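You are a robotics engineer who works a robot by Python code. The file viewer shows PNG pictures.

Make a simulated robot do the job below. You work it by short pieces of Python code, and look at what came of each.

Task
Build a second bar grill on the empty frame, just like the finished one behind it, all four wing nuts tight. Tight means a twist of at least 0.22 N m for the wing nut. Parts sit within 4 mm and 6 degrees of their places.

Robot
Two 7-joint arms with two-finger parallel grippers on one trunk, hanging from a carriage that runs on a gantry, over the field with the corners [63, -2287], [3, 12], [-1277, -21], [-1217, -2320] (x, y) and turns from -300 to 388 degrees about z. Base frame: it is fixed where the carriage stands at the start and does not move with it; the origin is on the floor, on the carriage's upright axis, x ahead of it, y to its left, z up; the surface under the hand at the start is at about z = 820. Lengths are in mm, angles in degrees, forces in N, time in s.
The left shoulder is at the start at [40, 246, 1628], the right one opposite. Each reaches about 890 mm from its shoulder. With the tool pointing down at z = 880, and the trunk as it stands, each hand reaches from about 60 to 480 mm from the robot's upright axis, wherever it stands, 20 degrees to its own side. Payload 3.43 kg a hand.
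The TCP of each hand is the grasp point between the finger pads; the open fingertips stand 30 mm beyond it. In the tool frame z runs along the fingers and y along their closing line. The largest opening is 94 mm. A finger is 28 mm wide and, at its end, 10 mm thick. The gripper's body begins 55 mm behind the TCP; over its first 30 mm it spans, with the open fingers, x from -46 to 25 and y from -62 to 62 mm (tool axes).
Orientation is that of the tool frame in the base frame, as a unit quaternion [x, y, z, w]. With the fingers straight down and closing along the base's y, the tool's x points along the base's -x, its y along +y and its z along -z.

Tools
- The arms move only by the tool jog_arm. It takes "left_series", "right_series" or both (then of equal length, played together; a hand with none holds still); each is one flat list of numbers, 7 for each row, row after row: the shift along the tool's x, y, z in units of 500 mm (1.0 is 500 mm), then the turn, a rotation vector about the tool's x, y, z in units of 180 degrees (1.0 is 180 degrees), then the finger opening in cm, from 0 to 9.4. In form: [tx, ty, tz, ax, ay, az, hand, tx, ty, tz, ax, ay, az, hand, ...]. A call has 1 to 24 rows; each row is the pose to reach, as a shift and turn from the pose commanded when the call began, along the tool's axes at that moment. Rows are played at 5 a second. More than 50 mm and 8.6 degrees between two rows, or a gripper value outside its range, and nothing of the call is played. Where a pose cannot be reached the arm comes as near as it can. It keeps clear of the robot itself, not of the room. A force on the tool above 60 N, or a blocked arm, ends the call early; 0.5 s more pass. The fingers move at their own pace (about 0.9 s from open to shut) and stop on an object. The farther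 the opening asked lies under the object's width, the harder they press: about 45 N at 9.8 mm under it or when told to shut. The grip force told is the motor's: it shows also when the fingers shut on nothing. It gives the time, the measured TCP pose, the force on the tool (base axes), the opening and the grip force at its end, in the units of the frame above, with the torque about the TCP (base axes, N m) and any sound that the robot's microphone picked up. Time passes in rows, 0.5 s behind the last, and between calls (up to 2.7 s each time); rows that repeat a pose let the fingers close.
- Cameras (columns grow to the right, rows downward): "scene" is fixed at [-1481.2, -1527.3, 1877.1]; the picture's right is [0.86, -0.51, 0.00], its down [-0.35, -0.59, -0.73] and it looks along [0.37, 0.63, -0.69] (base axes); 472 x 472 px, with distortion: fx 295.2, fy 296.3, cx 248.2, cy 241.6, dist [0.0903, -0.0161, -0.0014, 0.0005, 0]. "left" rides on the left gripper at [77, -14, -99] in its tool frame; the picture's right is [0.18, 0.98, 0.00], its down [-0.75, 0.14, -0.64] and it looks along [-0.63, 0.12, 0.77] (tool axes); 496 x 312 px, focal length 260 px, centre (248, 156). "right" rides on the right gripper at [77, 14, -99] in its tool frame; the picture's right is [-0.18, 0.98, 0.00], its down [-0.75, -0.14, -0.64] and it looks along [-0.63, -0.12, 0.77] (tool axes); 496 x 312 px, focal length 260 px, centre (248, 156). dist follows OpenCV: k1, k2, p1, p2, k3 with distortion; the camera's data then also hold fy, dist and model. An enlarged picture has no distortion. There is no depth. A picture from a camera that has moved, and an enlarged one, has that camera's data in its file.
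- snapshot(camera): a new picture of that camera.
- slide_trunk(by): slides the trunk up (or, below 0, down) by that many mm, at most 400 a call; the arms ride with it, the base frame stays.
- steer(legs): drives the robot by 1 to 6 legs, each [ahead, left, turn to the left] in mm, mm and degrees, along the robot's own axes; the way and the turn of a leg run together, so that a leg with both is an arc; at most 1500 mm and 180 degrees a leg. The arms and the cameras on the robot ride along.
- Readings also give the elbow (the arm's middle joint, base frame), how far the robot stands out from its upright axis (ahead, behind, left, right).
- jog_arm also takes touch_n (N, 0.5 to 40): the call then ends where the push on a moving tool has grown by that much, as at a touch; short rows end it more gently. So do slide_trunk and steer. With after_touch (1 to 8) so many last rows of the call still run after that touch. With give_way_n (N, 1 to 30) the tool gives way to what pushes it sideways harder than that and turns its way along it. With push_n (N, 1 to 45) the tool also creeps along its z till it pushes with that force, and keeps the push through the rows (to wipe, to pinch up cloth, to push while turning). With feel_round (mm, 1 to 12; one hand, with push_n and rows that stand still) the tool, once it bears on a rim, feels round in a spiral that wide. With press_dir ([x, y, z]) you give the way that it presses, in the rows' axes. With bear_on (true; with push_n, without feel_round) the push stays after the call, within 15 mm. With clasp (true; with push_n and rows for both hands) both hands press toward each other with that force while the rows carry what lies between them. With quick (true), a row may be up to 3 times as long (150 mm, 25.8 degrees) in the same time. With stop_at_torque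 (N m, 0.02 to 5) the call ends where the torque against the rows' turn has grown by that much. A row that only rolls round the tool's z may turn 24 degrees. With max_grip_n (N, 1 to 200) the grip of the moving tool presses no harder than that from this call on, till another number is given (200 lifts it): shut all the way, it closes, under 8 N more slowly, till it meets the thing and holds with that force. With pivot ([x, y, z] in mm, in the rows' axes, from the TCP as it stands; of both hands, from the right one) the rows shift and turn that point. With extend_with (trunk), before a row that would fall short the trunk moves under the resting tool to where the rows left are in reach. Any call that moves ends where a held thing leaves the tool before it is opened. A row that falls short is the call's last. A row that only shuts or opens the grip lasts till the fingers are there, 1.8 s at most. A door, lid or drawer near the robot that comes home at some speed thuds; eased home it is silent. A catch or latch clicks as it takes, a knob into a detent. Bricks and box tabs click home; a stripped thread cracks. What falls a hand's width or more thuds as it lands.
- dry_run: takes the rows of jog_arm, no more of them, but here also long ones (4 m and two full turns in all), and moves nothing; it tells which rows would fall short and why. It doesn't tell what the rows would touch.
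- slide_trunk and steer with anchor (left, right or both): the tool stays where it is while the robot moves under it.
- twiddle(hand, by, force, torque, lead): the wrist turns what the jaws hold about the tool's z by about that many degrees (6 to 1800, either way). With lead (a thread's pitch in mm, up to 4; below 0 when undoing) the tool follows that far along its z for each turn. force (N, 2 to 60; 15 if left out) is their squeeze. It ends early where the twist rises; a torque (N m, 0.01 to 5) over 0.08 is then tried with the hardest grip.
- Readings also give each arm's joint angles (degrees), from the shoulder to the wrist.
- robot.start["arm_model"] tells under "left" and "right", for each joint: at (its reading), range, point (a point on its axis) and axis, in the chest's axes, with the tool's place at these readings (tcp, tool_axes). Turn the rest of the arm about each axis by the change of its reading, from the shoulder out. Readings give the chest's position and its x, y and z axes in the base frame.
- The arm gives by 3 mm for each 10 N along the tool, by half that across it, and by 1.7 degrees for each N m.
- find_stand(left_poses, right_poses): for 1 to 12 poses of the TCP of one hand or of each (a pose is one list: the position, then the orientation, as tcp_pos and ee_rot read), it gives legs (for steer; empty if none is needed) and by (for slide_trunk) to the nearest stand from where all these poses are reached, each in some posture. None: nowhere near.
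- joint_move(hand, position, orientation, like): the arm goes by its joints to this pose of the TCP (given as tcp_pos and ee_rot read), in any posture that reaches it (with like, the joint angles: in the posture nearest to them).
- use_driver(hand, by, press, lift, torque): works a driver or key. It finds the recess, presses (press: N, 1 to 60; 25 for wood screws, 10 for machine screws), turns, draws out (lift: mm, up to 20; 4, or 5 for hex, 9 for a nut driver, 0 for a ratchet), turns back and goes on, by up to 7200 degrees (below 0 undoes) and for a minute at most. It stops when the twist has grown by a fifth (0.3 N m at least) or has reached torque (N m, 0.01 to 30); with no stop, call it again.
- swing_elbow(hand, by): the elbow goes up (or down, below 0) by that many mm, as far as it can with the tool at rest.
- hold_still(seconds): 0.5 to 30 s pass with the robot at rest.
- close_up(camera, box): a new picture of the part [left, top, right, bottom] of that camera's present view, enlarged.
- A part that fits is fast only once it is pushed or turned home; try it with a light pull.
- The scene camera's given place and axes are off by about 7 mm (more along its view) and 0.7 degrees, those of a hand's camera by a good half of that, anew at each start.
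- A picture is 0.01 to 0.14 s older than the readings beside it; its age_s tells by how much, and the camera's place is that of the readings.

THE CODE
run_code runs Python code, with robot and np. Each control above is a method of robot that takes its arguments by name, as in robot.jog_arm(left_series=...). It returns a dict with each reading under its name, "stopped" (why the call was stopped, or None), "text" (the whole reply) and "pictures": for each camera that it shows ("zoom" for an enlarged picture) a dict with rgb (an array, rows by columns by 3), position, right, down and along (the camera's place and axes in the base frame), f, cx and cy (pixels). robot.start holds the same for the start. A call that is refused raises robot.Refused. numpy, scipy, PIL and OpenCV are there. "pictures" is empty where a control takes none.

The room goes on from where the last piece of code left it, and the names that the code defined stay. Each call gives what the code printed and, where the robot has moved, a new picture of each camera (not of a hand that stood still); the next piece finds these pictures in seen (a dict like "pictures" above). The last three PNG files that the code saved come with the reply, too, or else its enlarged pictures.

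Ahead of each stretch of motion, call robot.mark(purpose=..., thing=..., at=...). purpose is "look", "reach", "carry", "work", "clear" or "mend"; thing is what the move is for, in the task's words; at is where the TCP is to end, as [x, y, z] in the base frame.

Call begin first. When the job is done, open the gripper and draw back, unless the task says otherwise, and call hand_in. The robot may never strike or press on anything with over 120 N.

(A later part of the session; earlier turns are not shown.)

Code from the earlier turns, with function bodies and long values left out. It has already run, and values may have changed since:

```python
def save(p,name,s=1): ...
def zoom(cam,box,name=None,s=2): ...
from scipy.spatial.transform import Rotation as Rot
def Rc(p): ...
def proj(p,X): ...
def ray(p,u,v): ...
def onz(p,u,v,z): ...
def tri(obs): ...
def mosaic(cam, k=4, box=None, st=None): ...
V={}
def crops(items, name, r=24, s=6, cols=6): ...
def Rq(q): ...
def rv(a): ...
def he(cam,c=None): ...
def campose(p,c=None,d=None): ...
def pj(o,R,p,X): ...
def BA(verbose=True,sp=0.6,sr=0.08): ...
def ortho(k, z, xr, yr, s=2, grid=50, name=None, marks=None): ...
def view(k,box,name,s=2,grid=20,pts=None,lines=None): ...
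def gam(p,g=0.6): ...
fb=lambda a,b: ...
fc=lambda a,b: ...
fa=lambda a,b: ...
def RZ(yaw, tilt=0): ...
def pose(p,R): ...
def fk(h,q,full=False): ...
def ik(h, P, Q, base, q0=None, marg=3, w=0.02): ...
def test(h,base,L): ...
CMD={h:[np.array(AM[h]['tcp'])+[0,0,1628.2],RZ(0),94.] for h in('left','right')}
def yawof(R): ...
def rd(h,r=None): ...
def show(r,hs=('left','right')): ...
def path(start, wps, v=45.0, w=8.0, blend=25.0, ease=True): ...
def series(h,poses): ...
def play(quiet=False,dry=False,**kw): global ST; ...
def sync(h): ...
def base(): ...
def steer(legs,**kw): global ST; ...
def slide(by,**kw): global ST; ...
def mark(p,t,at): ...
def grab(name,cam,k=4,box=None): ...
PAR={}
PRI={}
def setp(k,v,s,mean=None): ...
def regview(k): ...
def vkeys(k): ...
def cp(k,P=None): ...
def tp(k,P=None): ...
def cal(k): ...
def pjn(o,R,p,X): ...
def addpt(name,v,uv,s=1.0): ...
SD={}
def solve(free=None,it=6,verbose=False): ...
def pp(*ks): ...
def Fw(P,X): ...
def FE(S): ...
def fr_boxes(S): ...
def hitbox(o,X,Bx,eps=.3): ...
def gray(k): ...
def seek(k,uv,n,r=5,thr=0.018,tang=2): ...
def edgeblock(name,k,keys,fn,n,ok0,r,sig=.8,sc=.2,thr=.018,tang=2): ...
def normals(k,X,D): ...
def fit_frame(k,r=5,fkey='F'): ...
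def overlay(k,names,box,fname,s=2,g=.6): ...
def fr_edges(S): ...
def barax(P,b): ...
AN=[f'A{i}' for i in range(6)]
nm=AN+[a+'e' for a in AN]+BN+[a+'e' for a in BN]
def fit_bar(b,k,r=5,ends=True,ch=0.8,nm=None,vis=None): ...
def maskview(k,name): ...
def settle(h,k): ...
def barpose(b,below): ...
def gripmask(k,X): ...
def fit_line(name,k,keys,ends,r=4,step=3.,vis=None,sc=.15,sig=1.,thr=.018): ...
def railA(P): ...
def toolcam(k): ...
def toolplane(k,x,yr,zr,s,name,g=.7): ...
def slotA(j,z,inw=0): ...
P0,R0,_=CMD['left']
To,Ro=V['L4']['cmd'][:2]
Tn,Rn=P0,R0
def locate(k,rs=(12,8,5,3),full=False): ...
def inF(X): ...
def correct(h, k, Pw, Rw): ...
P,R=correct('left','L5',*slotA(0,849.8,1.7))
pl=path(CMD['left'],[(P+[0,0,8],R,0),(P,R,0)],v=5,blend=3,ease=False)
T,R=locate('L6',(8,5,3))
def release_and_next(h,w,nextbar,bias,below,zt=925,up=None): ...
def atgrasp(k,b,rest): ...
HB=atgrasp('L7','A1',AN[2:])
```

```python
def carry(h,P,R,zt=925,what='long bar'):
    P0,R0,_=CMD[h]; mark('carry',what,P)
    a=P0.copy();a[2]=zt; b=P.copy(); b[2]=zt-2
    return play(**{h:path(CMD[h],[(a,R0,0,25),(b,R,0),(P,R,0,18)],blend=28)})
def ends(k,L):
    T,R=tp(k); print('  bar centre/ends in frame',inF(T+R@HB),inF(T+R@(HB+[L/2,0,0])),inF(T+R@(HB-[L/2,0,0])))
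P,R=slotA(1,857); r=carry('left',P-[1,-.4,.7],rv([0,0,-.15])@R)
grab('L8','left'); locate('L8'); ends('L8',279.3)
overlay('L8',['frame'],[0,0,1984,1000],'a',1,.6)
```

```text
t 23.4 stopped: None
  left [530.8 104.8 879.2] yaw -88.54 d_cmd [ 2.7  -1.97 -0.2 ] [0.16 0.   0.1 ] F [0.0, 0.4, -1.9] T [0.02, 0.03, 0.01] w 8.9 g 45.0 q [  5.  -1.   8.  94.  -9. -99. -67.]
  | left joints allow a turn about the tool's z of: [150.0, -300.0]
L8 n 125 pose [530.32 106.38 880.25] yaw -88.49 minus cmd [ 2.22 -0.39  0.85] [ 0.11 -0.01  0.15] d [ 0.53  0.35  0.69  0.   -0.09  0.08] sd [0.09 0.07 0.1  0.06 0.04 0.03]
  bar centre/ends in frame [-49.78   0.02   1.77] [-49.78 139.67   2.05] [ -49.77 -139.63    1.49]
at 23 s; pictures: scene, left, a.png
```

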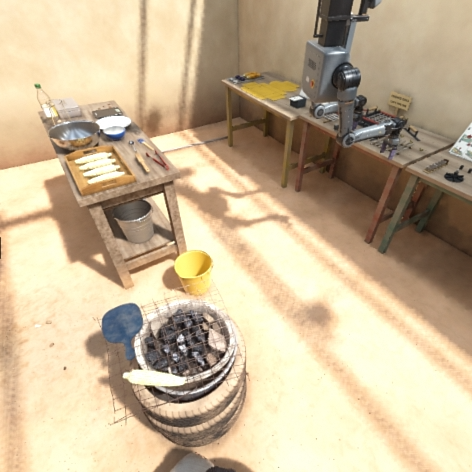

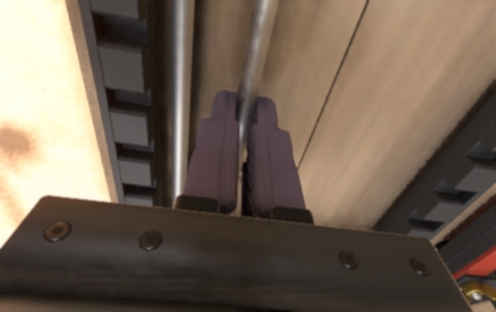

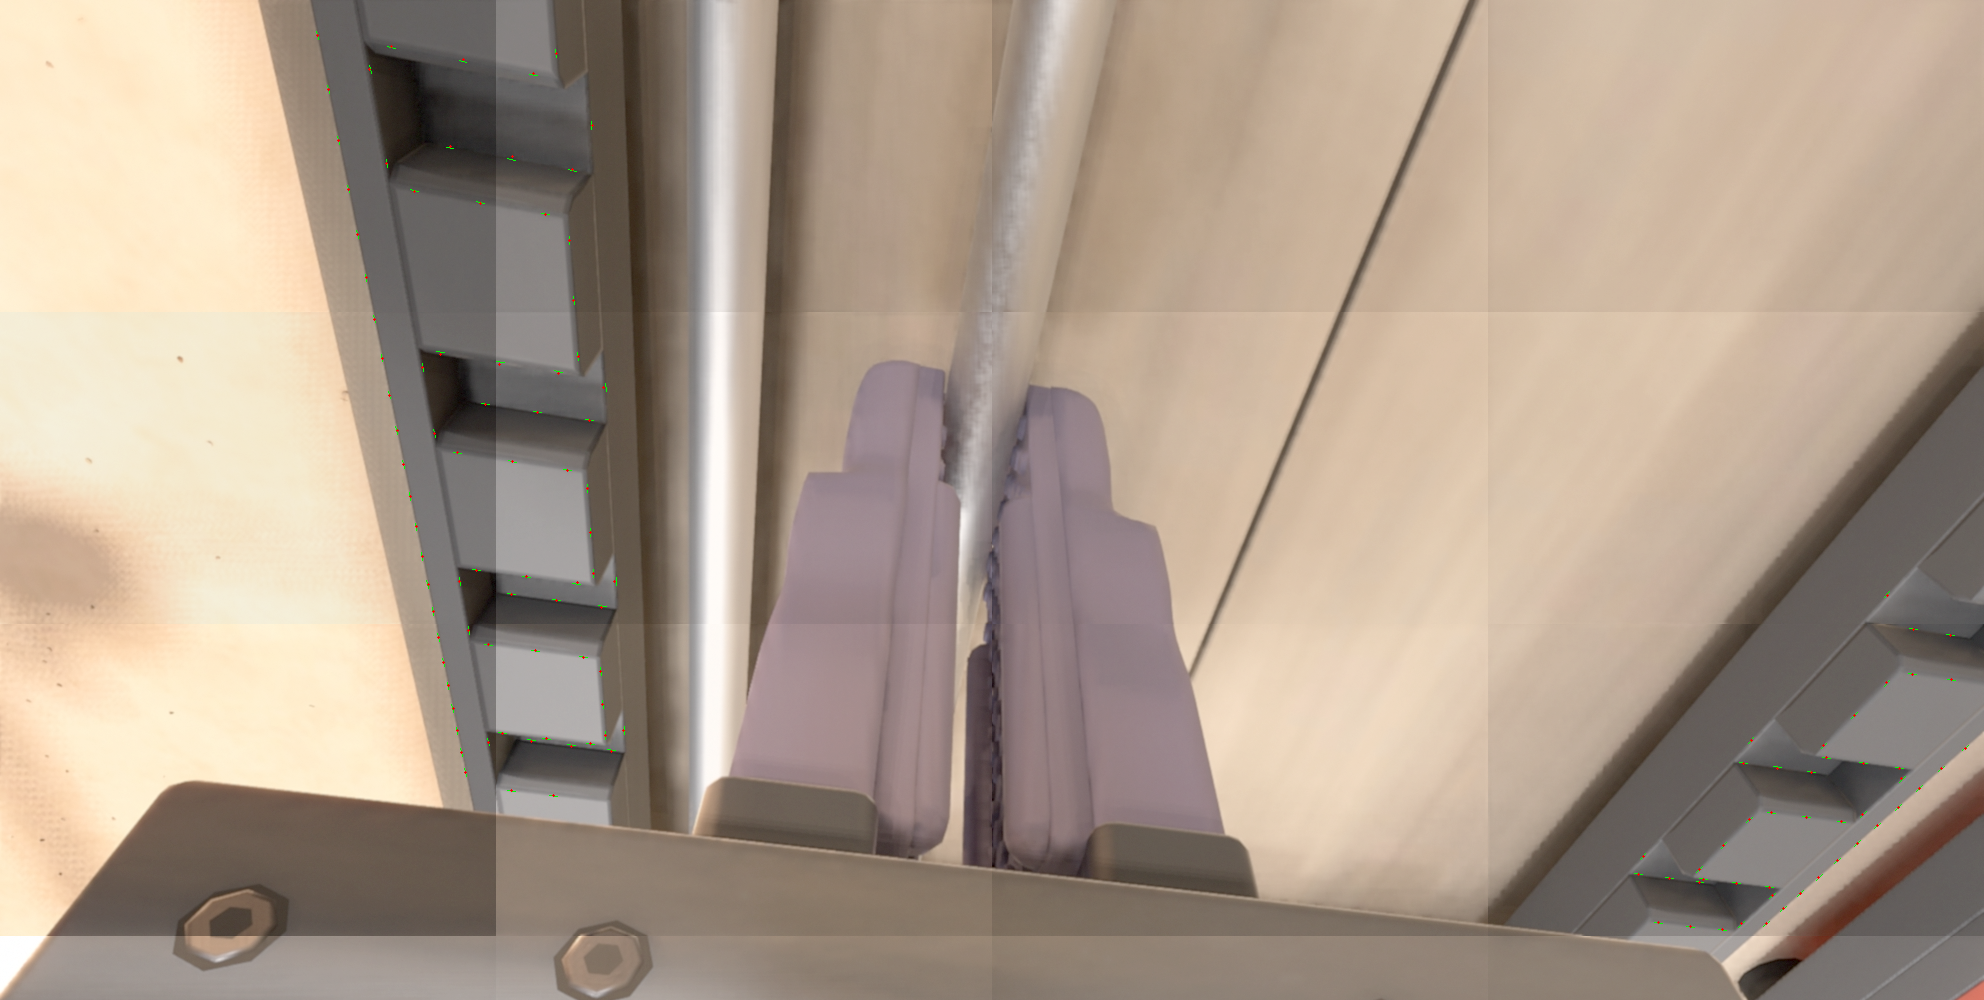

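```python
def lower(h,k,Pw,Rw,what='long bar',touch=6):
    P,R=correct(h,k,Pw,Rw); mark('carry',what,P); dz=CMD[h][0][2]-P[2]
    return play(**{h:path(CMD[h],[(P+[0,0,dz*.62],R,0),(P,R,0)],v=5,blend=3,ease=False)},touch_n=touch)
P,R=slotA(1,841.3); r=lower('left','L8',P+[-.3,0.2,0],R)
grab('L9','left'); locate('L9',(8,5,3)); ends('L9',279.3)
```

```text
t 24.6 stopped: None
  left [528.6 105.8 863.8] yaw -88.70 d_cmd [ 2.01 -1.17  0.25] [ 0.28 -0.01 -0.06] F [0.9, 1.1, -1.6] T [0.0, 0.0, 0.03] w 8.9 g 45.4 q [  5.  -0.   8.  92.  -9. -97. -67.]
  | left joints allow a turn about the tool's z of: [160.0, -300.0]
L9 n 94 pose [528.64 106.75 864.17] yaw -88.58 minus cmd [ 2.06 -0.21  0.63] [ 0.21 -0.01  0.06] d [ 0.81  0.01  0.58  0.01 -0.02  0.07] sd [0.08 0.08 0.1  0.06 0.04 0.03]
  bar centre/ends in frame [-51.45   0.43 -14.31] [-51.23 140.08 -14.08] [ -51.67 -139.22  -14.54]
at 25 s; pictures: scene, left, 258_zoom.png, 259_zoom.png, 260_zoom.png
```

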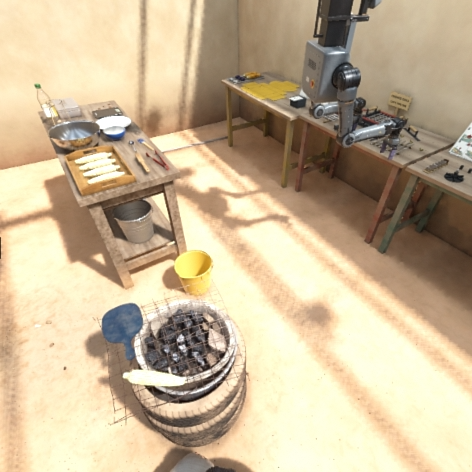

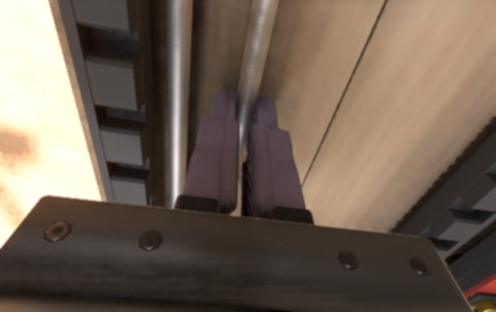

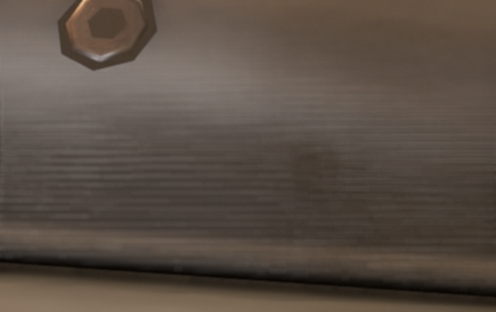

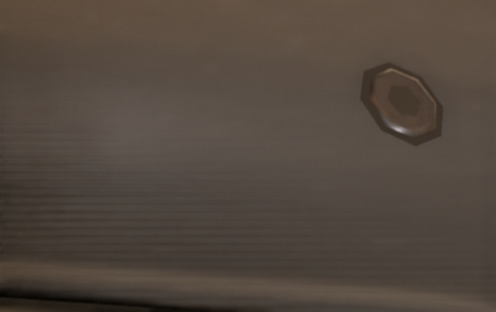

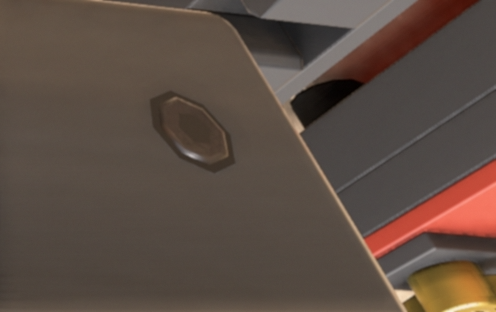

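```python
NV=[10]
def nv(h):
    k=('L' if h=='left' else 'R')+str(NV[0]); NV[0]+=1; grab(k,h); return k
def checkok(r,h,wlo=7.5,whi=10.5):
    assert not r['stopped'],r['stopped']; assert wlo<r[h+'_gripper_width']<whi,'width'
BIAS={'grA':np.array([0.,-.5,1.1]),'slA':np.array([1.9,-.4,.8])}
def cycleA(i,wprev=18):
    global HB
    r=release_and_next('left',wprev,f'A{i}',BIAS['grA'],7); checkok(r,'left')
    k=nv('left'); HB=atgrasp(k,f'A{i}',AN[i+1:]); BIAS['grA']=.5*BIAS['grA']+.5*(tp(k)[0]-V[k]['cmd'][0])
    P,R=slotA(i,857); r=carry('left',P-BIAS['slA'],rv([0,0,-.15])@R); checkok(r,'left')
    k=nv('left'); T,_=locate(k); ends(k,279.3); BIAS['slA']=.5*BIAS['slA']+.5*(T-V[k]['cmd'][0]); assert np.linalg.norm((T-P)[:2])<3
    r=lower('left',k,*slotA(i,841.3)); checkok(r,'left')
    k=nv('left'); locate(k,(8,5,3)); ends(k,279.3); overlay(k,['frame'],[0,0,1984,1000],'a',.6,.6)
cycleA(2); cycleA(3)
```

```text
t 25.6 stopped: None
  left [528.6 105.9 864. ] yaw -88.70 d_cmd [ 2.01 -1.07  0.45] [ 0.28 -0.01 -0.06] F [0.7, 0.3, -0.1] T [-0.03, 0.02, -0.01] w 18.2 g 0.0 q [  5.  -0.   8.  92.  -9. -97. -67.]
  | left joints allow a turn about the tool's z of: [160.0, -300.0]
t 29.6 stopped: None
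  left [549.9 490.  859.1] yaw -88.70 d_cmd [ 1.52  1.08 -0.51] [0.   0.   0.06] F [-0.2, 0.0, 0.4] T [0.11, 0.02, 0.0] w 9.0 g 44.6 q [  12.   17.   54.   71.  -18.  -92. -106.]
  | left joints allow a turn about the tool's z of: [160.0, -360.0]
L10 [0, 17, 35, 36] minus cmd [0.01 0.83 0.04] [-0.02 -0.01  0.18] d [-0.96 -0.02  0.19 -0.02 -0.03  0.05] sd [0.15 0.4  0.24] HB [-1.32 -0.05 21.94]
t 32.8 stopped: None
  left [561.8 108.5 879.1] yaw -88.70 d_cmd [0.63 0.03 0.96] [ 0.    0.   -0.06] F [0.1, 0.5, -1.6] T [0.02, -0.01, 0.0] w 8.9 g 45.4 q [ 10.   0.   9.  88.  -8. -98. -69.]
  | left joints allow a turn about the tool's z of: [160.0, -310.0]
L11 n 143 pose [562.18 109.08 879.75] yaw -88.59 minus cmd [1.01 0.61 1.61] [ 0.03 -0.03  0.05] d [ 0.99  0.55  0.54  0.04 -0.01  0.04] sd [0.1  0.06 0.05 0.05 0.04 0.03]
  bar centre/ends in frame [-17.85   1.05   2.43] [-17.62 140.7    2.51] [ -18.09 -138.6     2.35]
t 34.1 stopped: None
  left [563.9 108.5 860.8] yaw -88.54 d_cmd [ 1.84  1.04 -0.82] [ 0.2  -0.03  0.  ] F [-0.2, -0.2, -1.6] T [-0.04, -0.02, 0.05] w 8.9 g 45.0 q [ 10.   1.   8.  85.  -8. -95. -68.]
  | left joints allow a turn about the tool's z of: [160.0, -310.0]
L12 n 97 pose [563.7  108.54 862.15] yaw -88.52 minus cmd [1.65 1.08 0.52] [0.09 0.02 0.03] d [ 0.29  0.34  0.3  -0.02  0.04  0.03] sd [0.1  0.06 0.05 0.06 0.04 0.03]
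  bar centre/ends in frame [-16.38   0.48 -15.17] [-16.31 140.13 -15.04] [ -16.44 -139.17  -15.3 ]
t 34.9 stopped: None
  left [563.8 108.6 861.2] yaw -88.70 d_cmd [ 1.74  1.14 -0.42] [ 0.03 -0.03 -0.16] F [0.4, -0.1, 0.2] T [0.02, -0.01, -0.02] w 18.0 g 0.0 q [ 10.   1.   8.  85.  -8. -95. -68.]
  | left joints allow a turn about the tool's z of: [160.0, -310.0]
t 38.9 stopped: None
  left [584.2 490.2 861.3] yaw -88.70 d_cmd [1.94 1.19 1.16] [ 0.   -0.16 -0.01] F [1.3, 1.1, -0.4] T [-0.01, 0.05, -0.05] w 9.0 g 45.3 q [  16.   21.   51.   63.  -19.  -89. -103.]
  | left joints allow a turn about the tool's z of: [150.0, -360.0]
L13 [0, 8, 30] minus cmd [1.81 1.72 1.85] [ 0.06 -0.15  0.05] d [ 0.53  0.01  0.26  0.01 -0.02 -0.01] sd [0.19 0.4  0.3 ] HB [-1.53 -1.91 24.28]
t 42.2 stopped: None
  left [597.5 109.9 880.3] yaw -88.54 d_cmd [1.9  0.83 0.23] [ 0.   -0.16  0.1 ] F [-0.5, -1.1, -2.1] T [-0.02, 0.04, -0.01] w 9.0 g 45.4 q [ 16.   2.   9.  80.  -7. -96. -71.]
  | left joints allow a turn about the tool's z of: [160.0, -320.0]
L14 n 122 pose [597.27 110.21 880.9 ] yaw -88.56 minus cmd [1.67 1.14 0.83] [ 0.   -0.09  0.08] d [ 0.45  0.65  0.7   0.04  0.07 -0.04] sd [0.11 0.06 0.06 0.05 0.04 0.03]
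  bar centre/ends in frame [17.28  1.03  1.24] [ 17.45 140.68   1.23] [  17.11 -138.62    1.24]
t 43.6 stopped: None
  left [597.3 108.3 865.3] yaw -88.54 d_cmd [1.92 0.27 0.55] [ 0.   -0.09  0.03] F [0.0, -0.7, -1.7] T [0.03, 0.01, 0.01] w 9.0 g 44.7 q [ 16.   2.   9.  78.  -7. -94. -70.]
  | left joints allow a turn about the tool's z of: [170.0, -320.0]
L15 n 81 pose [597.14 109.44 866.49] yaw -88.53 minus cmd [1.76 1.41 1.73] [ 0.04 -0.15  0.04] d [ 0.66  1.08  0.59  0.02 -0.02  0.01] sd [0.12 0.08 0.07 0.06 0.05 0.04]
  bar centre/ends in frame [ 17.12   0.28 -13.18] [ 17.21 139.93 -13.08] [  17.02 -139.37  -13.27]
at 44 s; pictures: scene, left, a.png
```

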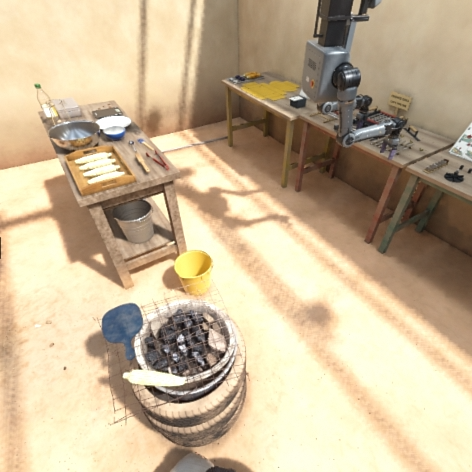

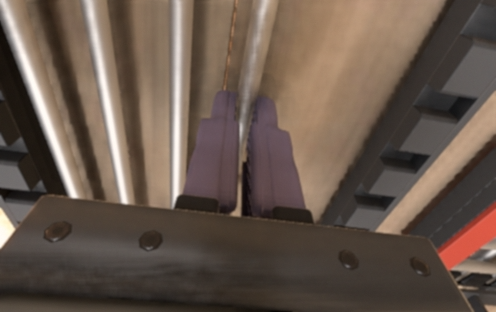

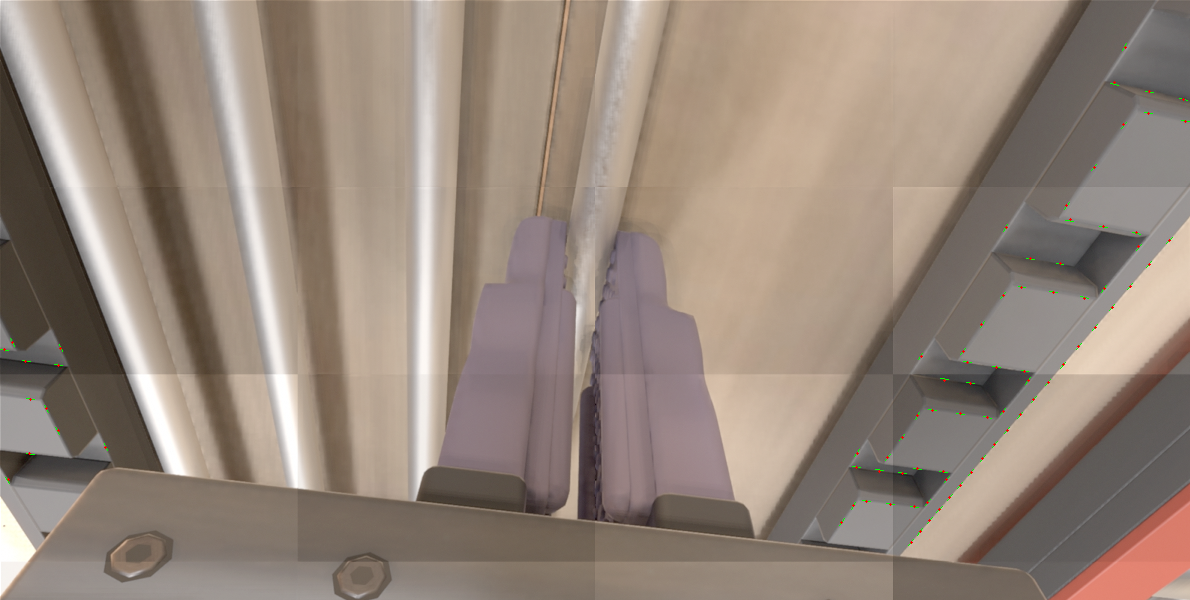

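```python
solve(verbose=True); pp('left','F','FS','RA','A4','A5')
for k in PAR:
    if k[:2]=='dL': print(k,PAR[k]-PRI[k][0])
BIAS['grA']=np.array([1.5,1.7,1.2]); BIAS['slA']=np.array([1.5,1.3,1.])
cycleA(4)
```

```text
cost 361.7 n 971 last step 0.008
left [-2.03  3.34  3.4  -0.15  0.11  0.07] +- [0.28 0.14 1.03 0.03 0.03 0.04]
F [579.6  107.27 855.21   1.42] +- [0.18 0.23 1.04 0.03]
FS [123.76 146.14   4.69  99.99 125.45   8.47  24.86  34.04  34.     7.25   5.44  10.25 112.11 135.2   22.02] +- [0.08 0.1  0.04 0.07 0.12 0.13 0.19 0.02 0.03 0.02 0.04 0.05 0.23 0.21 0.31]
RA [837.78   4.87 279.37] +- [1.04 0.02 0.54]
A4 [616.38 490.04  91.19] +- [0.22 0.48 0.07]
A5 [650.4  490.72  91.17] +- [0.25 0.48 0.08]
dL0 [-0.18  0.18  0.05 -0.01 -0.   -0.04]
dL1 [-0.07  0.42  0.08  0.04  0.05  0.  ]
dL2 [ 0.23 -0.25 -0.46  0.02  0.06  0.04]
dL3 [ 0.56 -0.04  0.53  0.02 -0.09 -0.05]
dL4 [-0.26 -0.04 -0.78 -0.01  0.05  0.02]
dL5 [-0.41 -0.44  0.26 -0.03 -0.03 -0.03]
dL6 [-0.21 -0.82  0.7  -0.03 -0.06 -0.07]
dL7 [-0.37 -0.01 -0.32  0.    0.04 -0.01]
dL8 [ 0.16  0.09  0.28 -0.   -0.08  0.04]
dL9 [ 0.43 -0.21  0.18  0.01 -0.02  0.04]
dL10 [-0.88 -0.02  0.03 -0.02 -0.02  0.05]
dL11 [ 0.62  0.24  0.07  0.01 -0.    0.01]
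dL12 [-0.11  0.02 -0.18 -0.02  0.05  0.01]
dL13 [ 0.53  0.01  0.17  0.01 -0.01 -0.01]
dL14 [ 0.01  0.28  0.22  0.01  0.07 -0.04]
dL15 [ 0.2   0.76  0.14  0.01 -0.01 -0.  ]
t 44.4 stopped: None
  left [597.4 108.3 865.4] yaw -88.54 d_cmd [2.02 0.27 0.65] [ 0.   -0.25  0.03] F [-0.6, -1.4, 0.1] T [-0.01, -0.01, -0.03] w 17.8 g 0.0 q [ 16.   2.   9.  78.  -7. -94. -70.]
  | left joints allow a turn about the tool's z of: [170.0, -320.0]
t 48.9 stopped: None
  left [616.  488.1 860.5] yaw -88.70 d_cmd [ 1.12 -0.24  0.92] [ 0.   -0.16  0.11] F [0.3, 0.1, 0.4] T [0.01, 0.02, -0.01] w 8.9 g 44.9 q [  21.   25.   46.   53.  -18.  -85. -101.]
  | left joints allow a turn about the tool's z of: [140.0, -360.0]
L16 [0, 17] minus cmd [0.05 0.2  0.46] [-0.04 -0.1   0.2 ] d [-0.44 -0.01 -0.24 -0.01  0.01  0.01] sd [0.17 0.4  0.37] HB [ 1.48  1.44 22.27]
t 52.2 stopped: None
  left [631.3 105.3 879.2] yaw -88.70 d_cmd [ 2.18 -0.46  0.93] [ 0.   -0.16  0.02] F [0.1, -0.2, -1.2] T [0.0, 0.01, 0.01] w 8.9 g 44.9 q [ 22.   3.   9.  72.  -6. -94. -71.]
  | left joints allow a turn about the tool's z of: [190.0, -350.0]
L17 n 77 pose [630.4  105.96 879.91] yaw -88.57 minus cmd [1.28 0.2  1.65] [-0.   -0.15  0.15] d [-0.01  0.51  0.26 -0.03  0.02  0.05] sd [0.11 0.09 0.12 0.07 0.05 0.05]
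  bar centre/ends in frame [50.81 -1.1   2.44] [ 50.8  138.55   2.42] [  50.81 -140.75    2.45]
t 53.4 stopped: None
  left [629.5 106.2 861.2] yaw -88.70 d_cmd [ 0.16 -0.67 -0.72] [ 0.08 -0.23  0.02] F [-0.2, 0.2, -0.9] T [-0.03, -0.02, 0.01] w 8.9 g 44.8 q [ 22.   3.   8.  69.  -6. -91. -71.]
  | left joints allow a turn about the tool's z of: [190.0, -360.0]
L18 n 72 pose [629.95 107.   862.39] yaw -88.58 minus cmd [0.61 0.13 0.47] [ 0.01 -0.31  0.14] d [ 0.67  0.45  1.04 -0.01 -0.05  0.02] sd [0.11 0.09 0.15 0.06 0.08 0.06]
  bar centre/ends in frame [ 50.39  -0.05 -15.09] [ 50.41 139.6  -15.07] [  50.37 -139.7   -15.1 ]
at 53 s; pictures: scene, left, a.png
```

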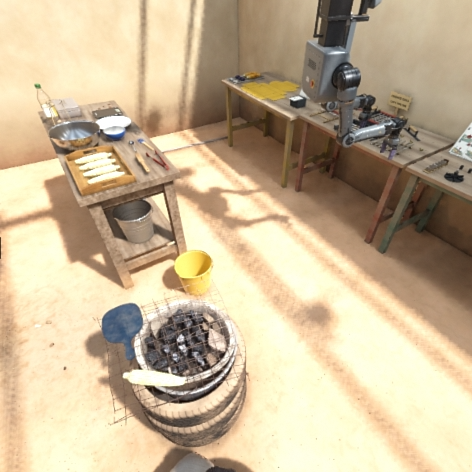

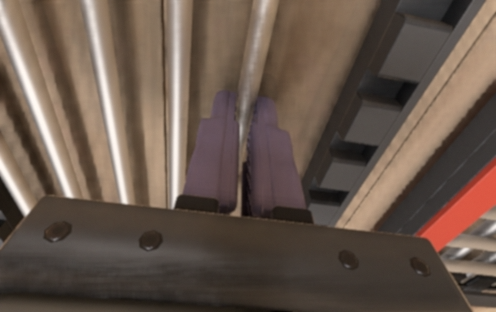

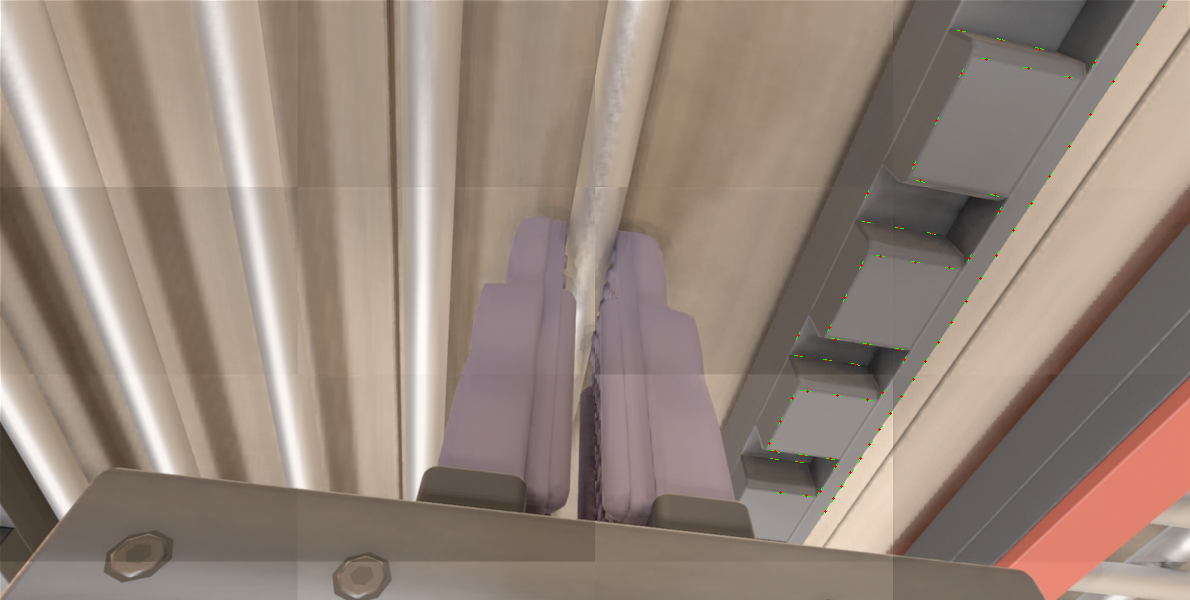

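```python
r=release_and_next('left',18,'A5',np.array([.6,.6,.8]),6); checkok(r,'left')
k=nv('left'); regview(k)
T,R=tp(k); HB=R.T@(barax(PAR,'A5')[0]-T); print(HB); HB[1]=0; kA5=k
P,R=slotA(5,866,1.8); r=carry('left',P-[1,.5,1.2],rv([0,0,-.15])@R); checkok(r,'left')
k=nv('left'); T,_=locate(k); ends(k,279.3); overlay(k,['frame'],[0,0,1984,1000],'a',.8,.6); save(V[kA5],'b.png',.6)
```

```text
t 54.1 stopped: None
  left [629.6 106.6 861.3] yaw -88.70 d_cmd [ 0.26 -0.27 -0.62] [-0.   -0.31  0.02] F [-0.6, -0.4, -1.3] T [0.0, 0.0, 0.02] w 17.9 g 0.0 q [ 22.   3.   8.  69.  -6. -91. -71.]
  | left joints allow a turn about the tool's z of: [190.0, -360.0]
t 58.4 stopped: None
  left [651.2 488.2 862.3] yaw -88.70 d_cmd [ 1.4  -1.92  1.32] [0.24 0.08 0.12] F [0.2, 0.8, 0.1] T [0.04, 0.01, -0.04] w 8.9 g 45.2 q [  28.   30.   39.   40.  -13.  -80. -104.]
  | left joints allow a turn about the tool's z of: [110.0, -340.0]
[ 1.55  0.06 24.16]
t 61.6 stopped: None
  left [662.7 106.4 889.4] yaw -88.70 d_cmd [ 0.89 -0.89  0.44] [0.08 0.08 0.02] F [-0.5, -0.4, -1.6] T [0.02, 0.02, 0.0] w 8.9 g 44.7 q [ 28.   4.   9.  64.  -7. -93. -71.]
  | left joints allow a turn about the tool's z of: [190.0, -360.0]
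L20 n 39 pose [662.27 105.9  889.84] yaw -88.64 minus cmd [ 0.46 -1.39  0.89] [0.08 0.1  0.08] d [-0.   -0.71 -0.13 -0.01 -0.   -0.01] sd [0.13 0.1  0.23 0.08 0.07 0.07]
  bar centre/ends in frame [82.57 -1.84 10.48] [ 82.73 137.81  10.69] [  82.41 -141.49   10.27]
at 62 s; pictures: scene, left, a.png, b.png
```

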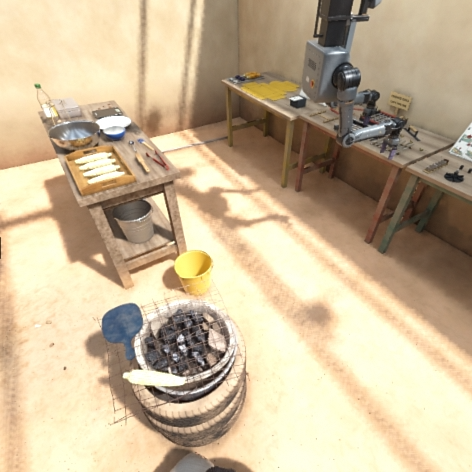

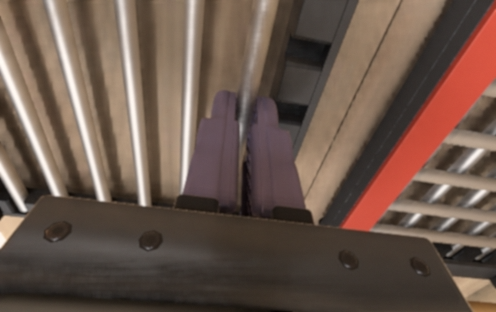

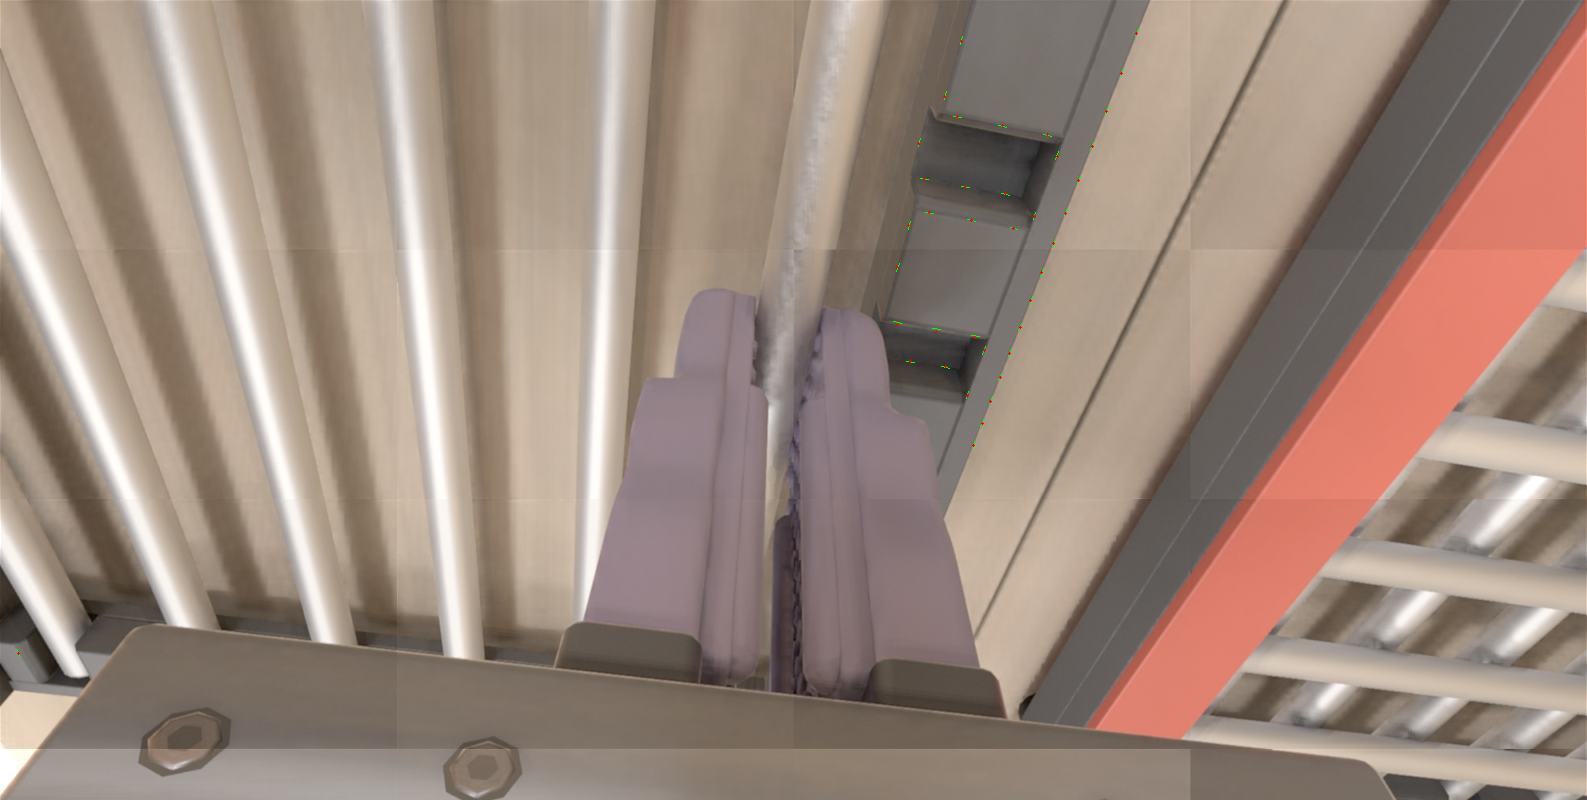

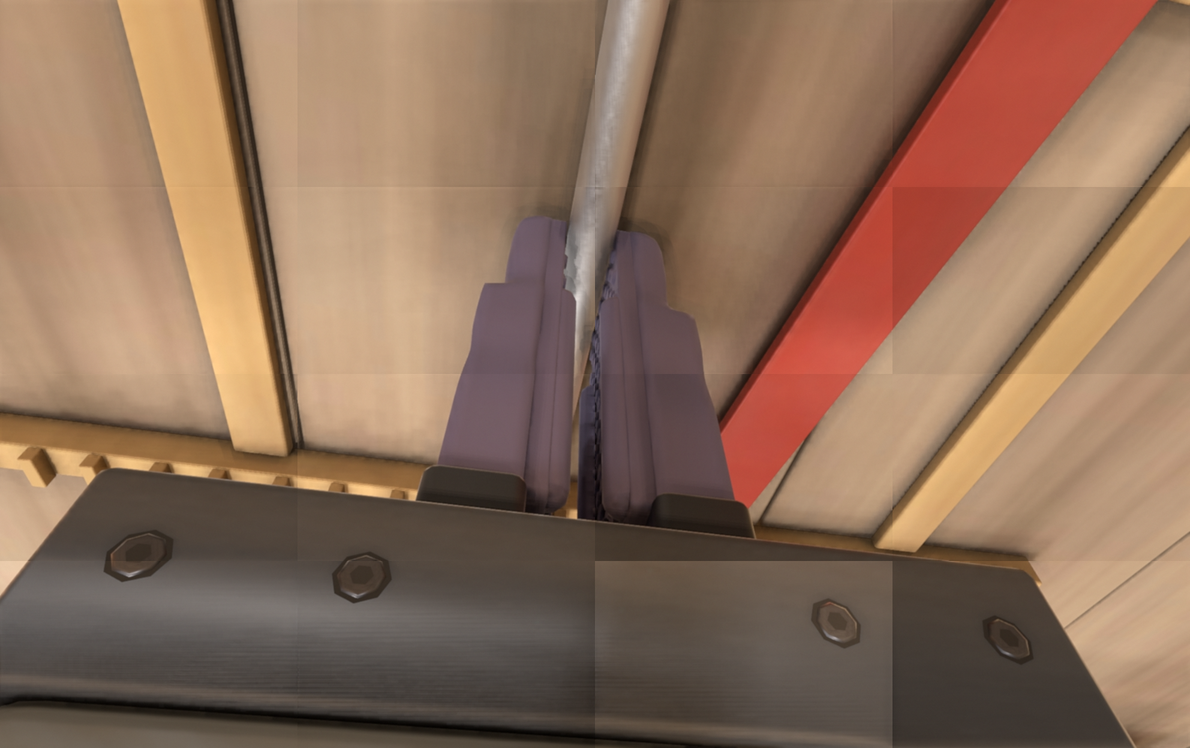

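```python
kh=k
for r_ in(6,4,3): c=fit_line('railA',kA5,['KA'],railA,r_,step=1.5); solve(free=['d'+kA5])
T,R=tp(kA5); HB=R.T@(barax(PAR,'A5')[0]-T); print(c,HB,SD['d'+kA5]); HB[1]=0; ends(kh,279.3)
r=lower('left',kh,*slotA(5,849.5,1.9),touch=5); checkok(r,'left')
k=nv('left'); locate(k,(8,5,3)); ends(k,279.3); overlay(k,['frame'],[0,0,1984,1000],'a',.6,.6)
```

```text
5 [ 1.48  0.06 24.06] [0.4  0.35 0.31 0.08 0.08 0.08]
  bar centre/ends in frame [82.57 -1.91 10.57] [ 82.73 137.74  10.78] [  82.41 -141.56   10.37]
t 62.8 stopped: None
  left [662.6 110.2 873.2] yaw -88.62 d_cmd [0.35 0.95 0.52] [ 0.   -0.15  0.04] F [0.4, 0.5, -2.6] T [-0.01, 0.0, 0.03] w 8.9 g 45.5 q [ 28.   5.   9.  62.  -8. -90. -71.]
  | left joints allow a turn about the tool's z of: [240.0, -360.0]
L21 n 40 pose [662.22 109.78 873.78] yaw -88.63 minus cmd [-0.03  0.53  1.1 ] [-0.02 -0.1   0.03] d [ 0.23 -0.02 -0.12 -0.    0.    0.  ] sd [0.12 0.09 0.25 0.08 0.08 0.07]
  bar centre/ends in frame [82.74  1.89 -5.49] [ 82.88 141.54  -5.76] [  82.61 -137.76   -5.23]
at 63 s; pictures: scene, left, a.png
```

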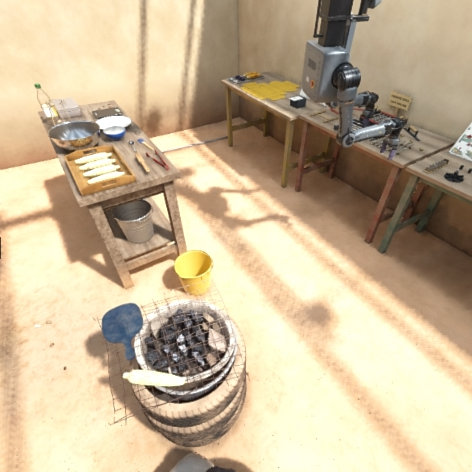

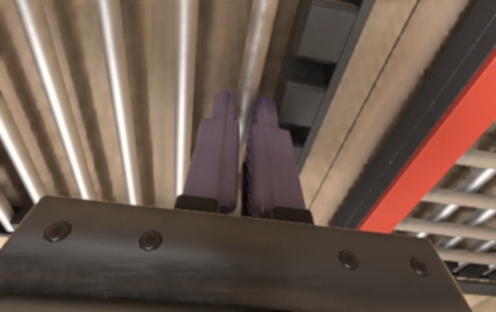

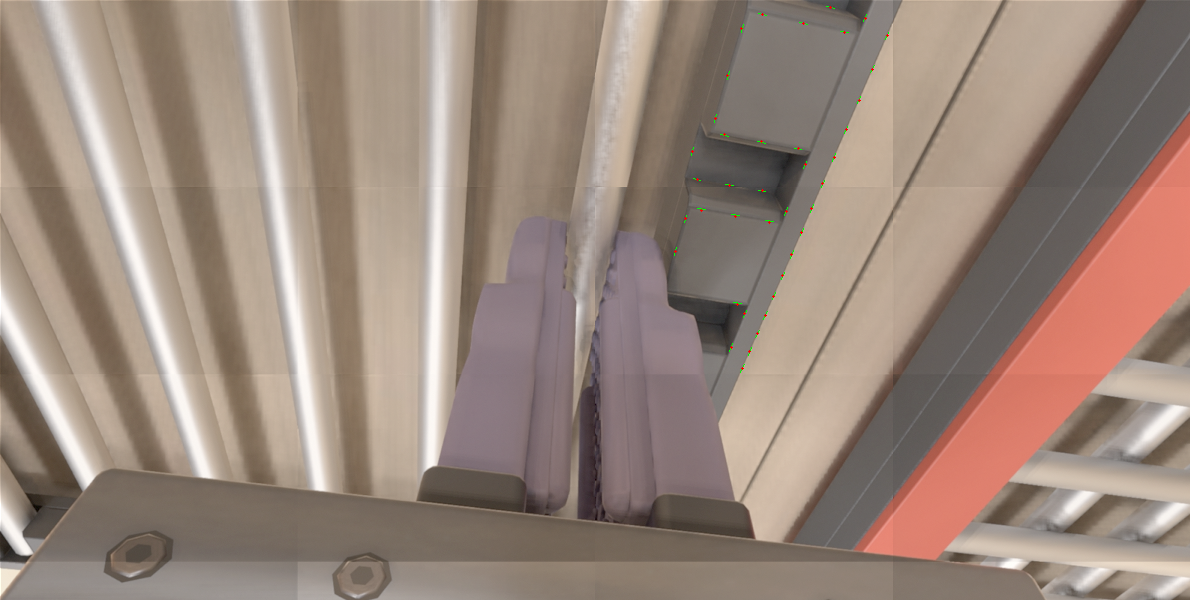

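```python
P0,R0,_=CMD['left']; mark('carry','long bar',P0+[0,-1.1,-.4])
r=play(left=[(P0+[0,-1.1,-.4],R0,0),(P0+[0,-1.1,-.4],R0,13)])
print('handle top',tri([(cal('L0'),62,97),(cal('L1'),754,190)]),tri([(cal('L0'),166,404),(cal('L1'),838,464)]))
LB=[('rack1',(595,-121,863),RZ(5)),('rack7',(613,-325,863),RZ(5)),('rack7hi',(613,-325,930),RZ(5)),('rack1hi',(595,-121,950),RZ(5)),('slot1',(582,5,875),RZ(1.5)),('slot1hi',(582,5,935),RZ(1.5)),('slot7',(577,209,875),RZ(1.5)),('slot7hi',(577,209,935),RZ(1.5))]
test('right',(0,0,30,1379),LB)
k=nv('left'); save(V[k],'a.png',.6)
```

```text
t 63.9 stopped: None
  left [661.8 107.3 872.8] yaw -88.62 d_cmd [-0.45 -0.85  0.52] [0.   0.02 0.04] F [-1.2, -0.5, 0.4] T [0.0, 0.04, 0.0] w 12.9 g 0.0 q [ 28.   5.   9.  61.  -8. -90. -71.]
  | left joints allow a turn about the tool's z of: [240.0, -360.0]
handle top (array([613.11, -78.27, 871.65]), [0.04, 0.04]) (array([720.9 , -77.73, 874.63]), [0.91, 0.91])
right (0, 0, 30, 1379)
  rack1      err    0.0 q [  8.   3.  19.  87.   5. -96.   0.] elbow [ 238. -181. 1049.]
  rack7      err    0.0 q [ 10.  10.  44.  80.   7. -94. -27.] elbow [ 265. -224. 1058.]
  rack7hi    err    0.0 q [   9.   12.   42.   90.    8. -105.  -27.] elbow [ 268. -232. 1060.]
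  rack1hi    err    0.0 q [   9.    5.   18.   99.    6. -109.    1.] elbow [ 250. -186. 1052.]
  slot1      err    0.0 q [ 13.   1.   4.  84.   4. -96.  20.] elbow [ 254. -149. 1056.]
  slot1hi    err    0.0 q [  14.    2.    3.   92.    4. -106.   21.] elbow [ 261. -149. 1058.]
  slot7      err    0.0 q [ 35.  -8. -11.  50.   3. -86.  40.] elbow [ 317.  -37. 1122.]
  slot7hi    err    0.0 q [ 34.  -8. -12.  61.   3. -96.  40.] elbow [ 315.  -41. 1118.]
at 64 s; pictures: scene, left, a.png
```

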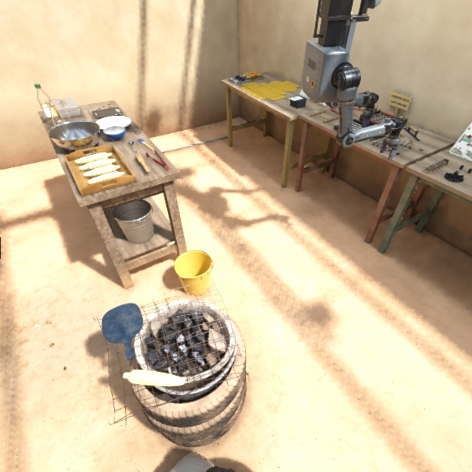

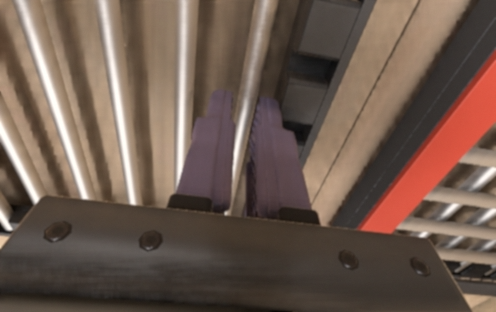

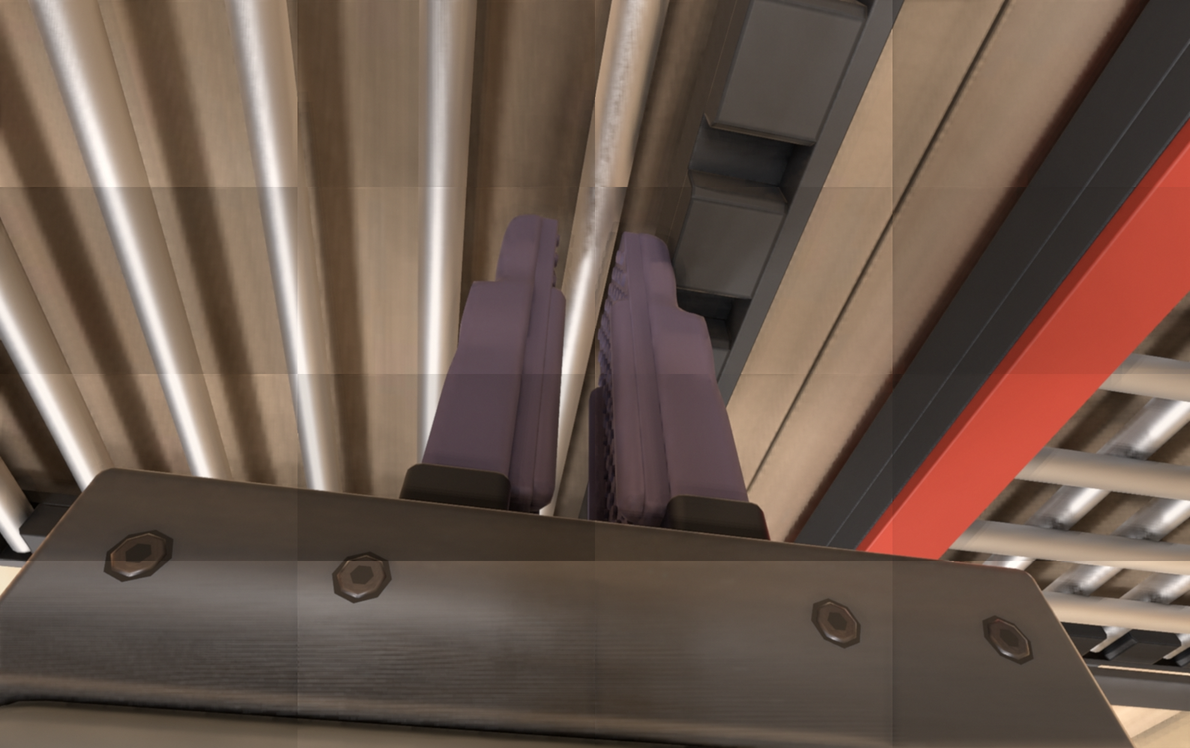

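```python
P0,R0,_=CMD['left']; mark('clear','long bar',P0+[0,0,90])
pl=path(CMD['left'],[(P0+[0,0,22],R0,13,14),(P0+[-10,0,90],R0,38,25)],blend=8)
B=rv([0,0,-50.4]); pr=path(CMD['right'],[(B@np.array([595,-121,952.]),RZ(5-50.4),94)])
r=play(left=pl,right=pr)
kL=nv('left'); locate(kL); save(V[kL],'a.png',.8)
mark('reach','short bar',(595,-121,952))
steer([[0,0,50.4]])
kR=nv('right'); save(V[kR],'b.png',.8); print(kL,kR)
```

```text
t 66.5 stopped: None
  left [657.4 108.9 932.4] yaw -88.62 d_cmd [  5.15   0.75 -29.88] [-0.08 -0.23  0.04] F [-0.8, 0.4, 0.0] T [-0.03, 0.01, -0.01] w 27.3 g 0.1 q [  27.    4.   10.   73.   -8. -100.  -71.]
  right [ 315.9 -468.2  928.9] yaw -35.53 d_cmd [ 29.86  67.38 -23.1 ] [ 0.47 -0.07  9.87] F [-0.5, -0.1, 0.0] T [-0.04, 0.0, 0.0] w 94.2 g 0.0 q [  14.  -10.   31.   96.  -48. -110.   33.]
  | right hand out of reach, approached as far as the arm can: row 4 (row 4: the arm would meet the robot's body; short by 21.0 mm and 3.0 degrees) | left joints allow a turn about the tool's z of: [160.0, -320.0] | right joints allow a turn about the tool's z of: [210.0, 0.0]
L23 n 141 pose [657.09 109.33 932.82] yaw -88.57 minus cmd [  4.84   1.18 -29.46] [-0.16 -0.27  0.09] d [-0.12 -0.31  0.35 -0.07 -0.03 -0.02] sd [0.12 0.11 0.18 0.06 0.05 0.03]
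t 69.2 stopped: None
  left [340.7 571.8 933.4] yaw -38.64 d_cmd [0. 0. 0.] [0. 0. 0.] F [0.2, -0.6, 0.5] T [0.0, 0.01, 0.0] w 27.3 g 0.1 q [  27.    4.   10.   73.   -8. -100.  -71.]
  right [561.9 -60.9 929.7] yaw 14.25 d_cmd [0. 0. 0.] [0. 0. 0.] F [-1.0, -0.2, -1.1] T [0.02, 0.01, 0.0] w 94.2 g 0.0 q [  14.  -10.   31.   96.  -48. -110.   33.]
(0.7, 1.0, 29.5, 1378.1) [0.6, -0.5, 1378.1] [[0.8707, 0.4918, 0.0], [-0.4918, 0.8707, -0.0002], [-0.0001, 0.0002, 1.0]]
L23 R24
at 69 s; pictures: scene, right, left, a.png, b.png
```

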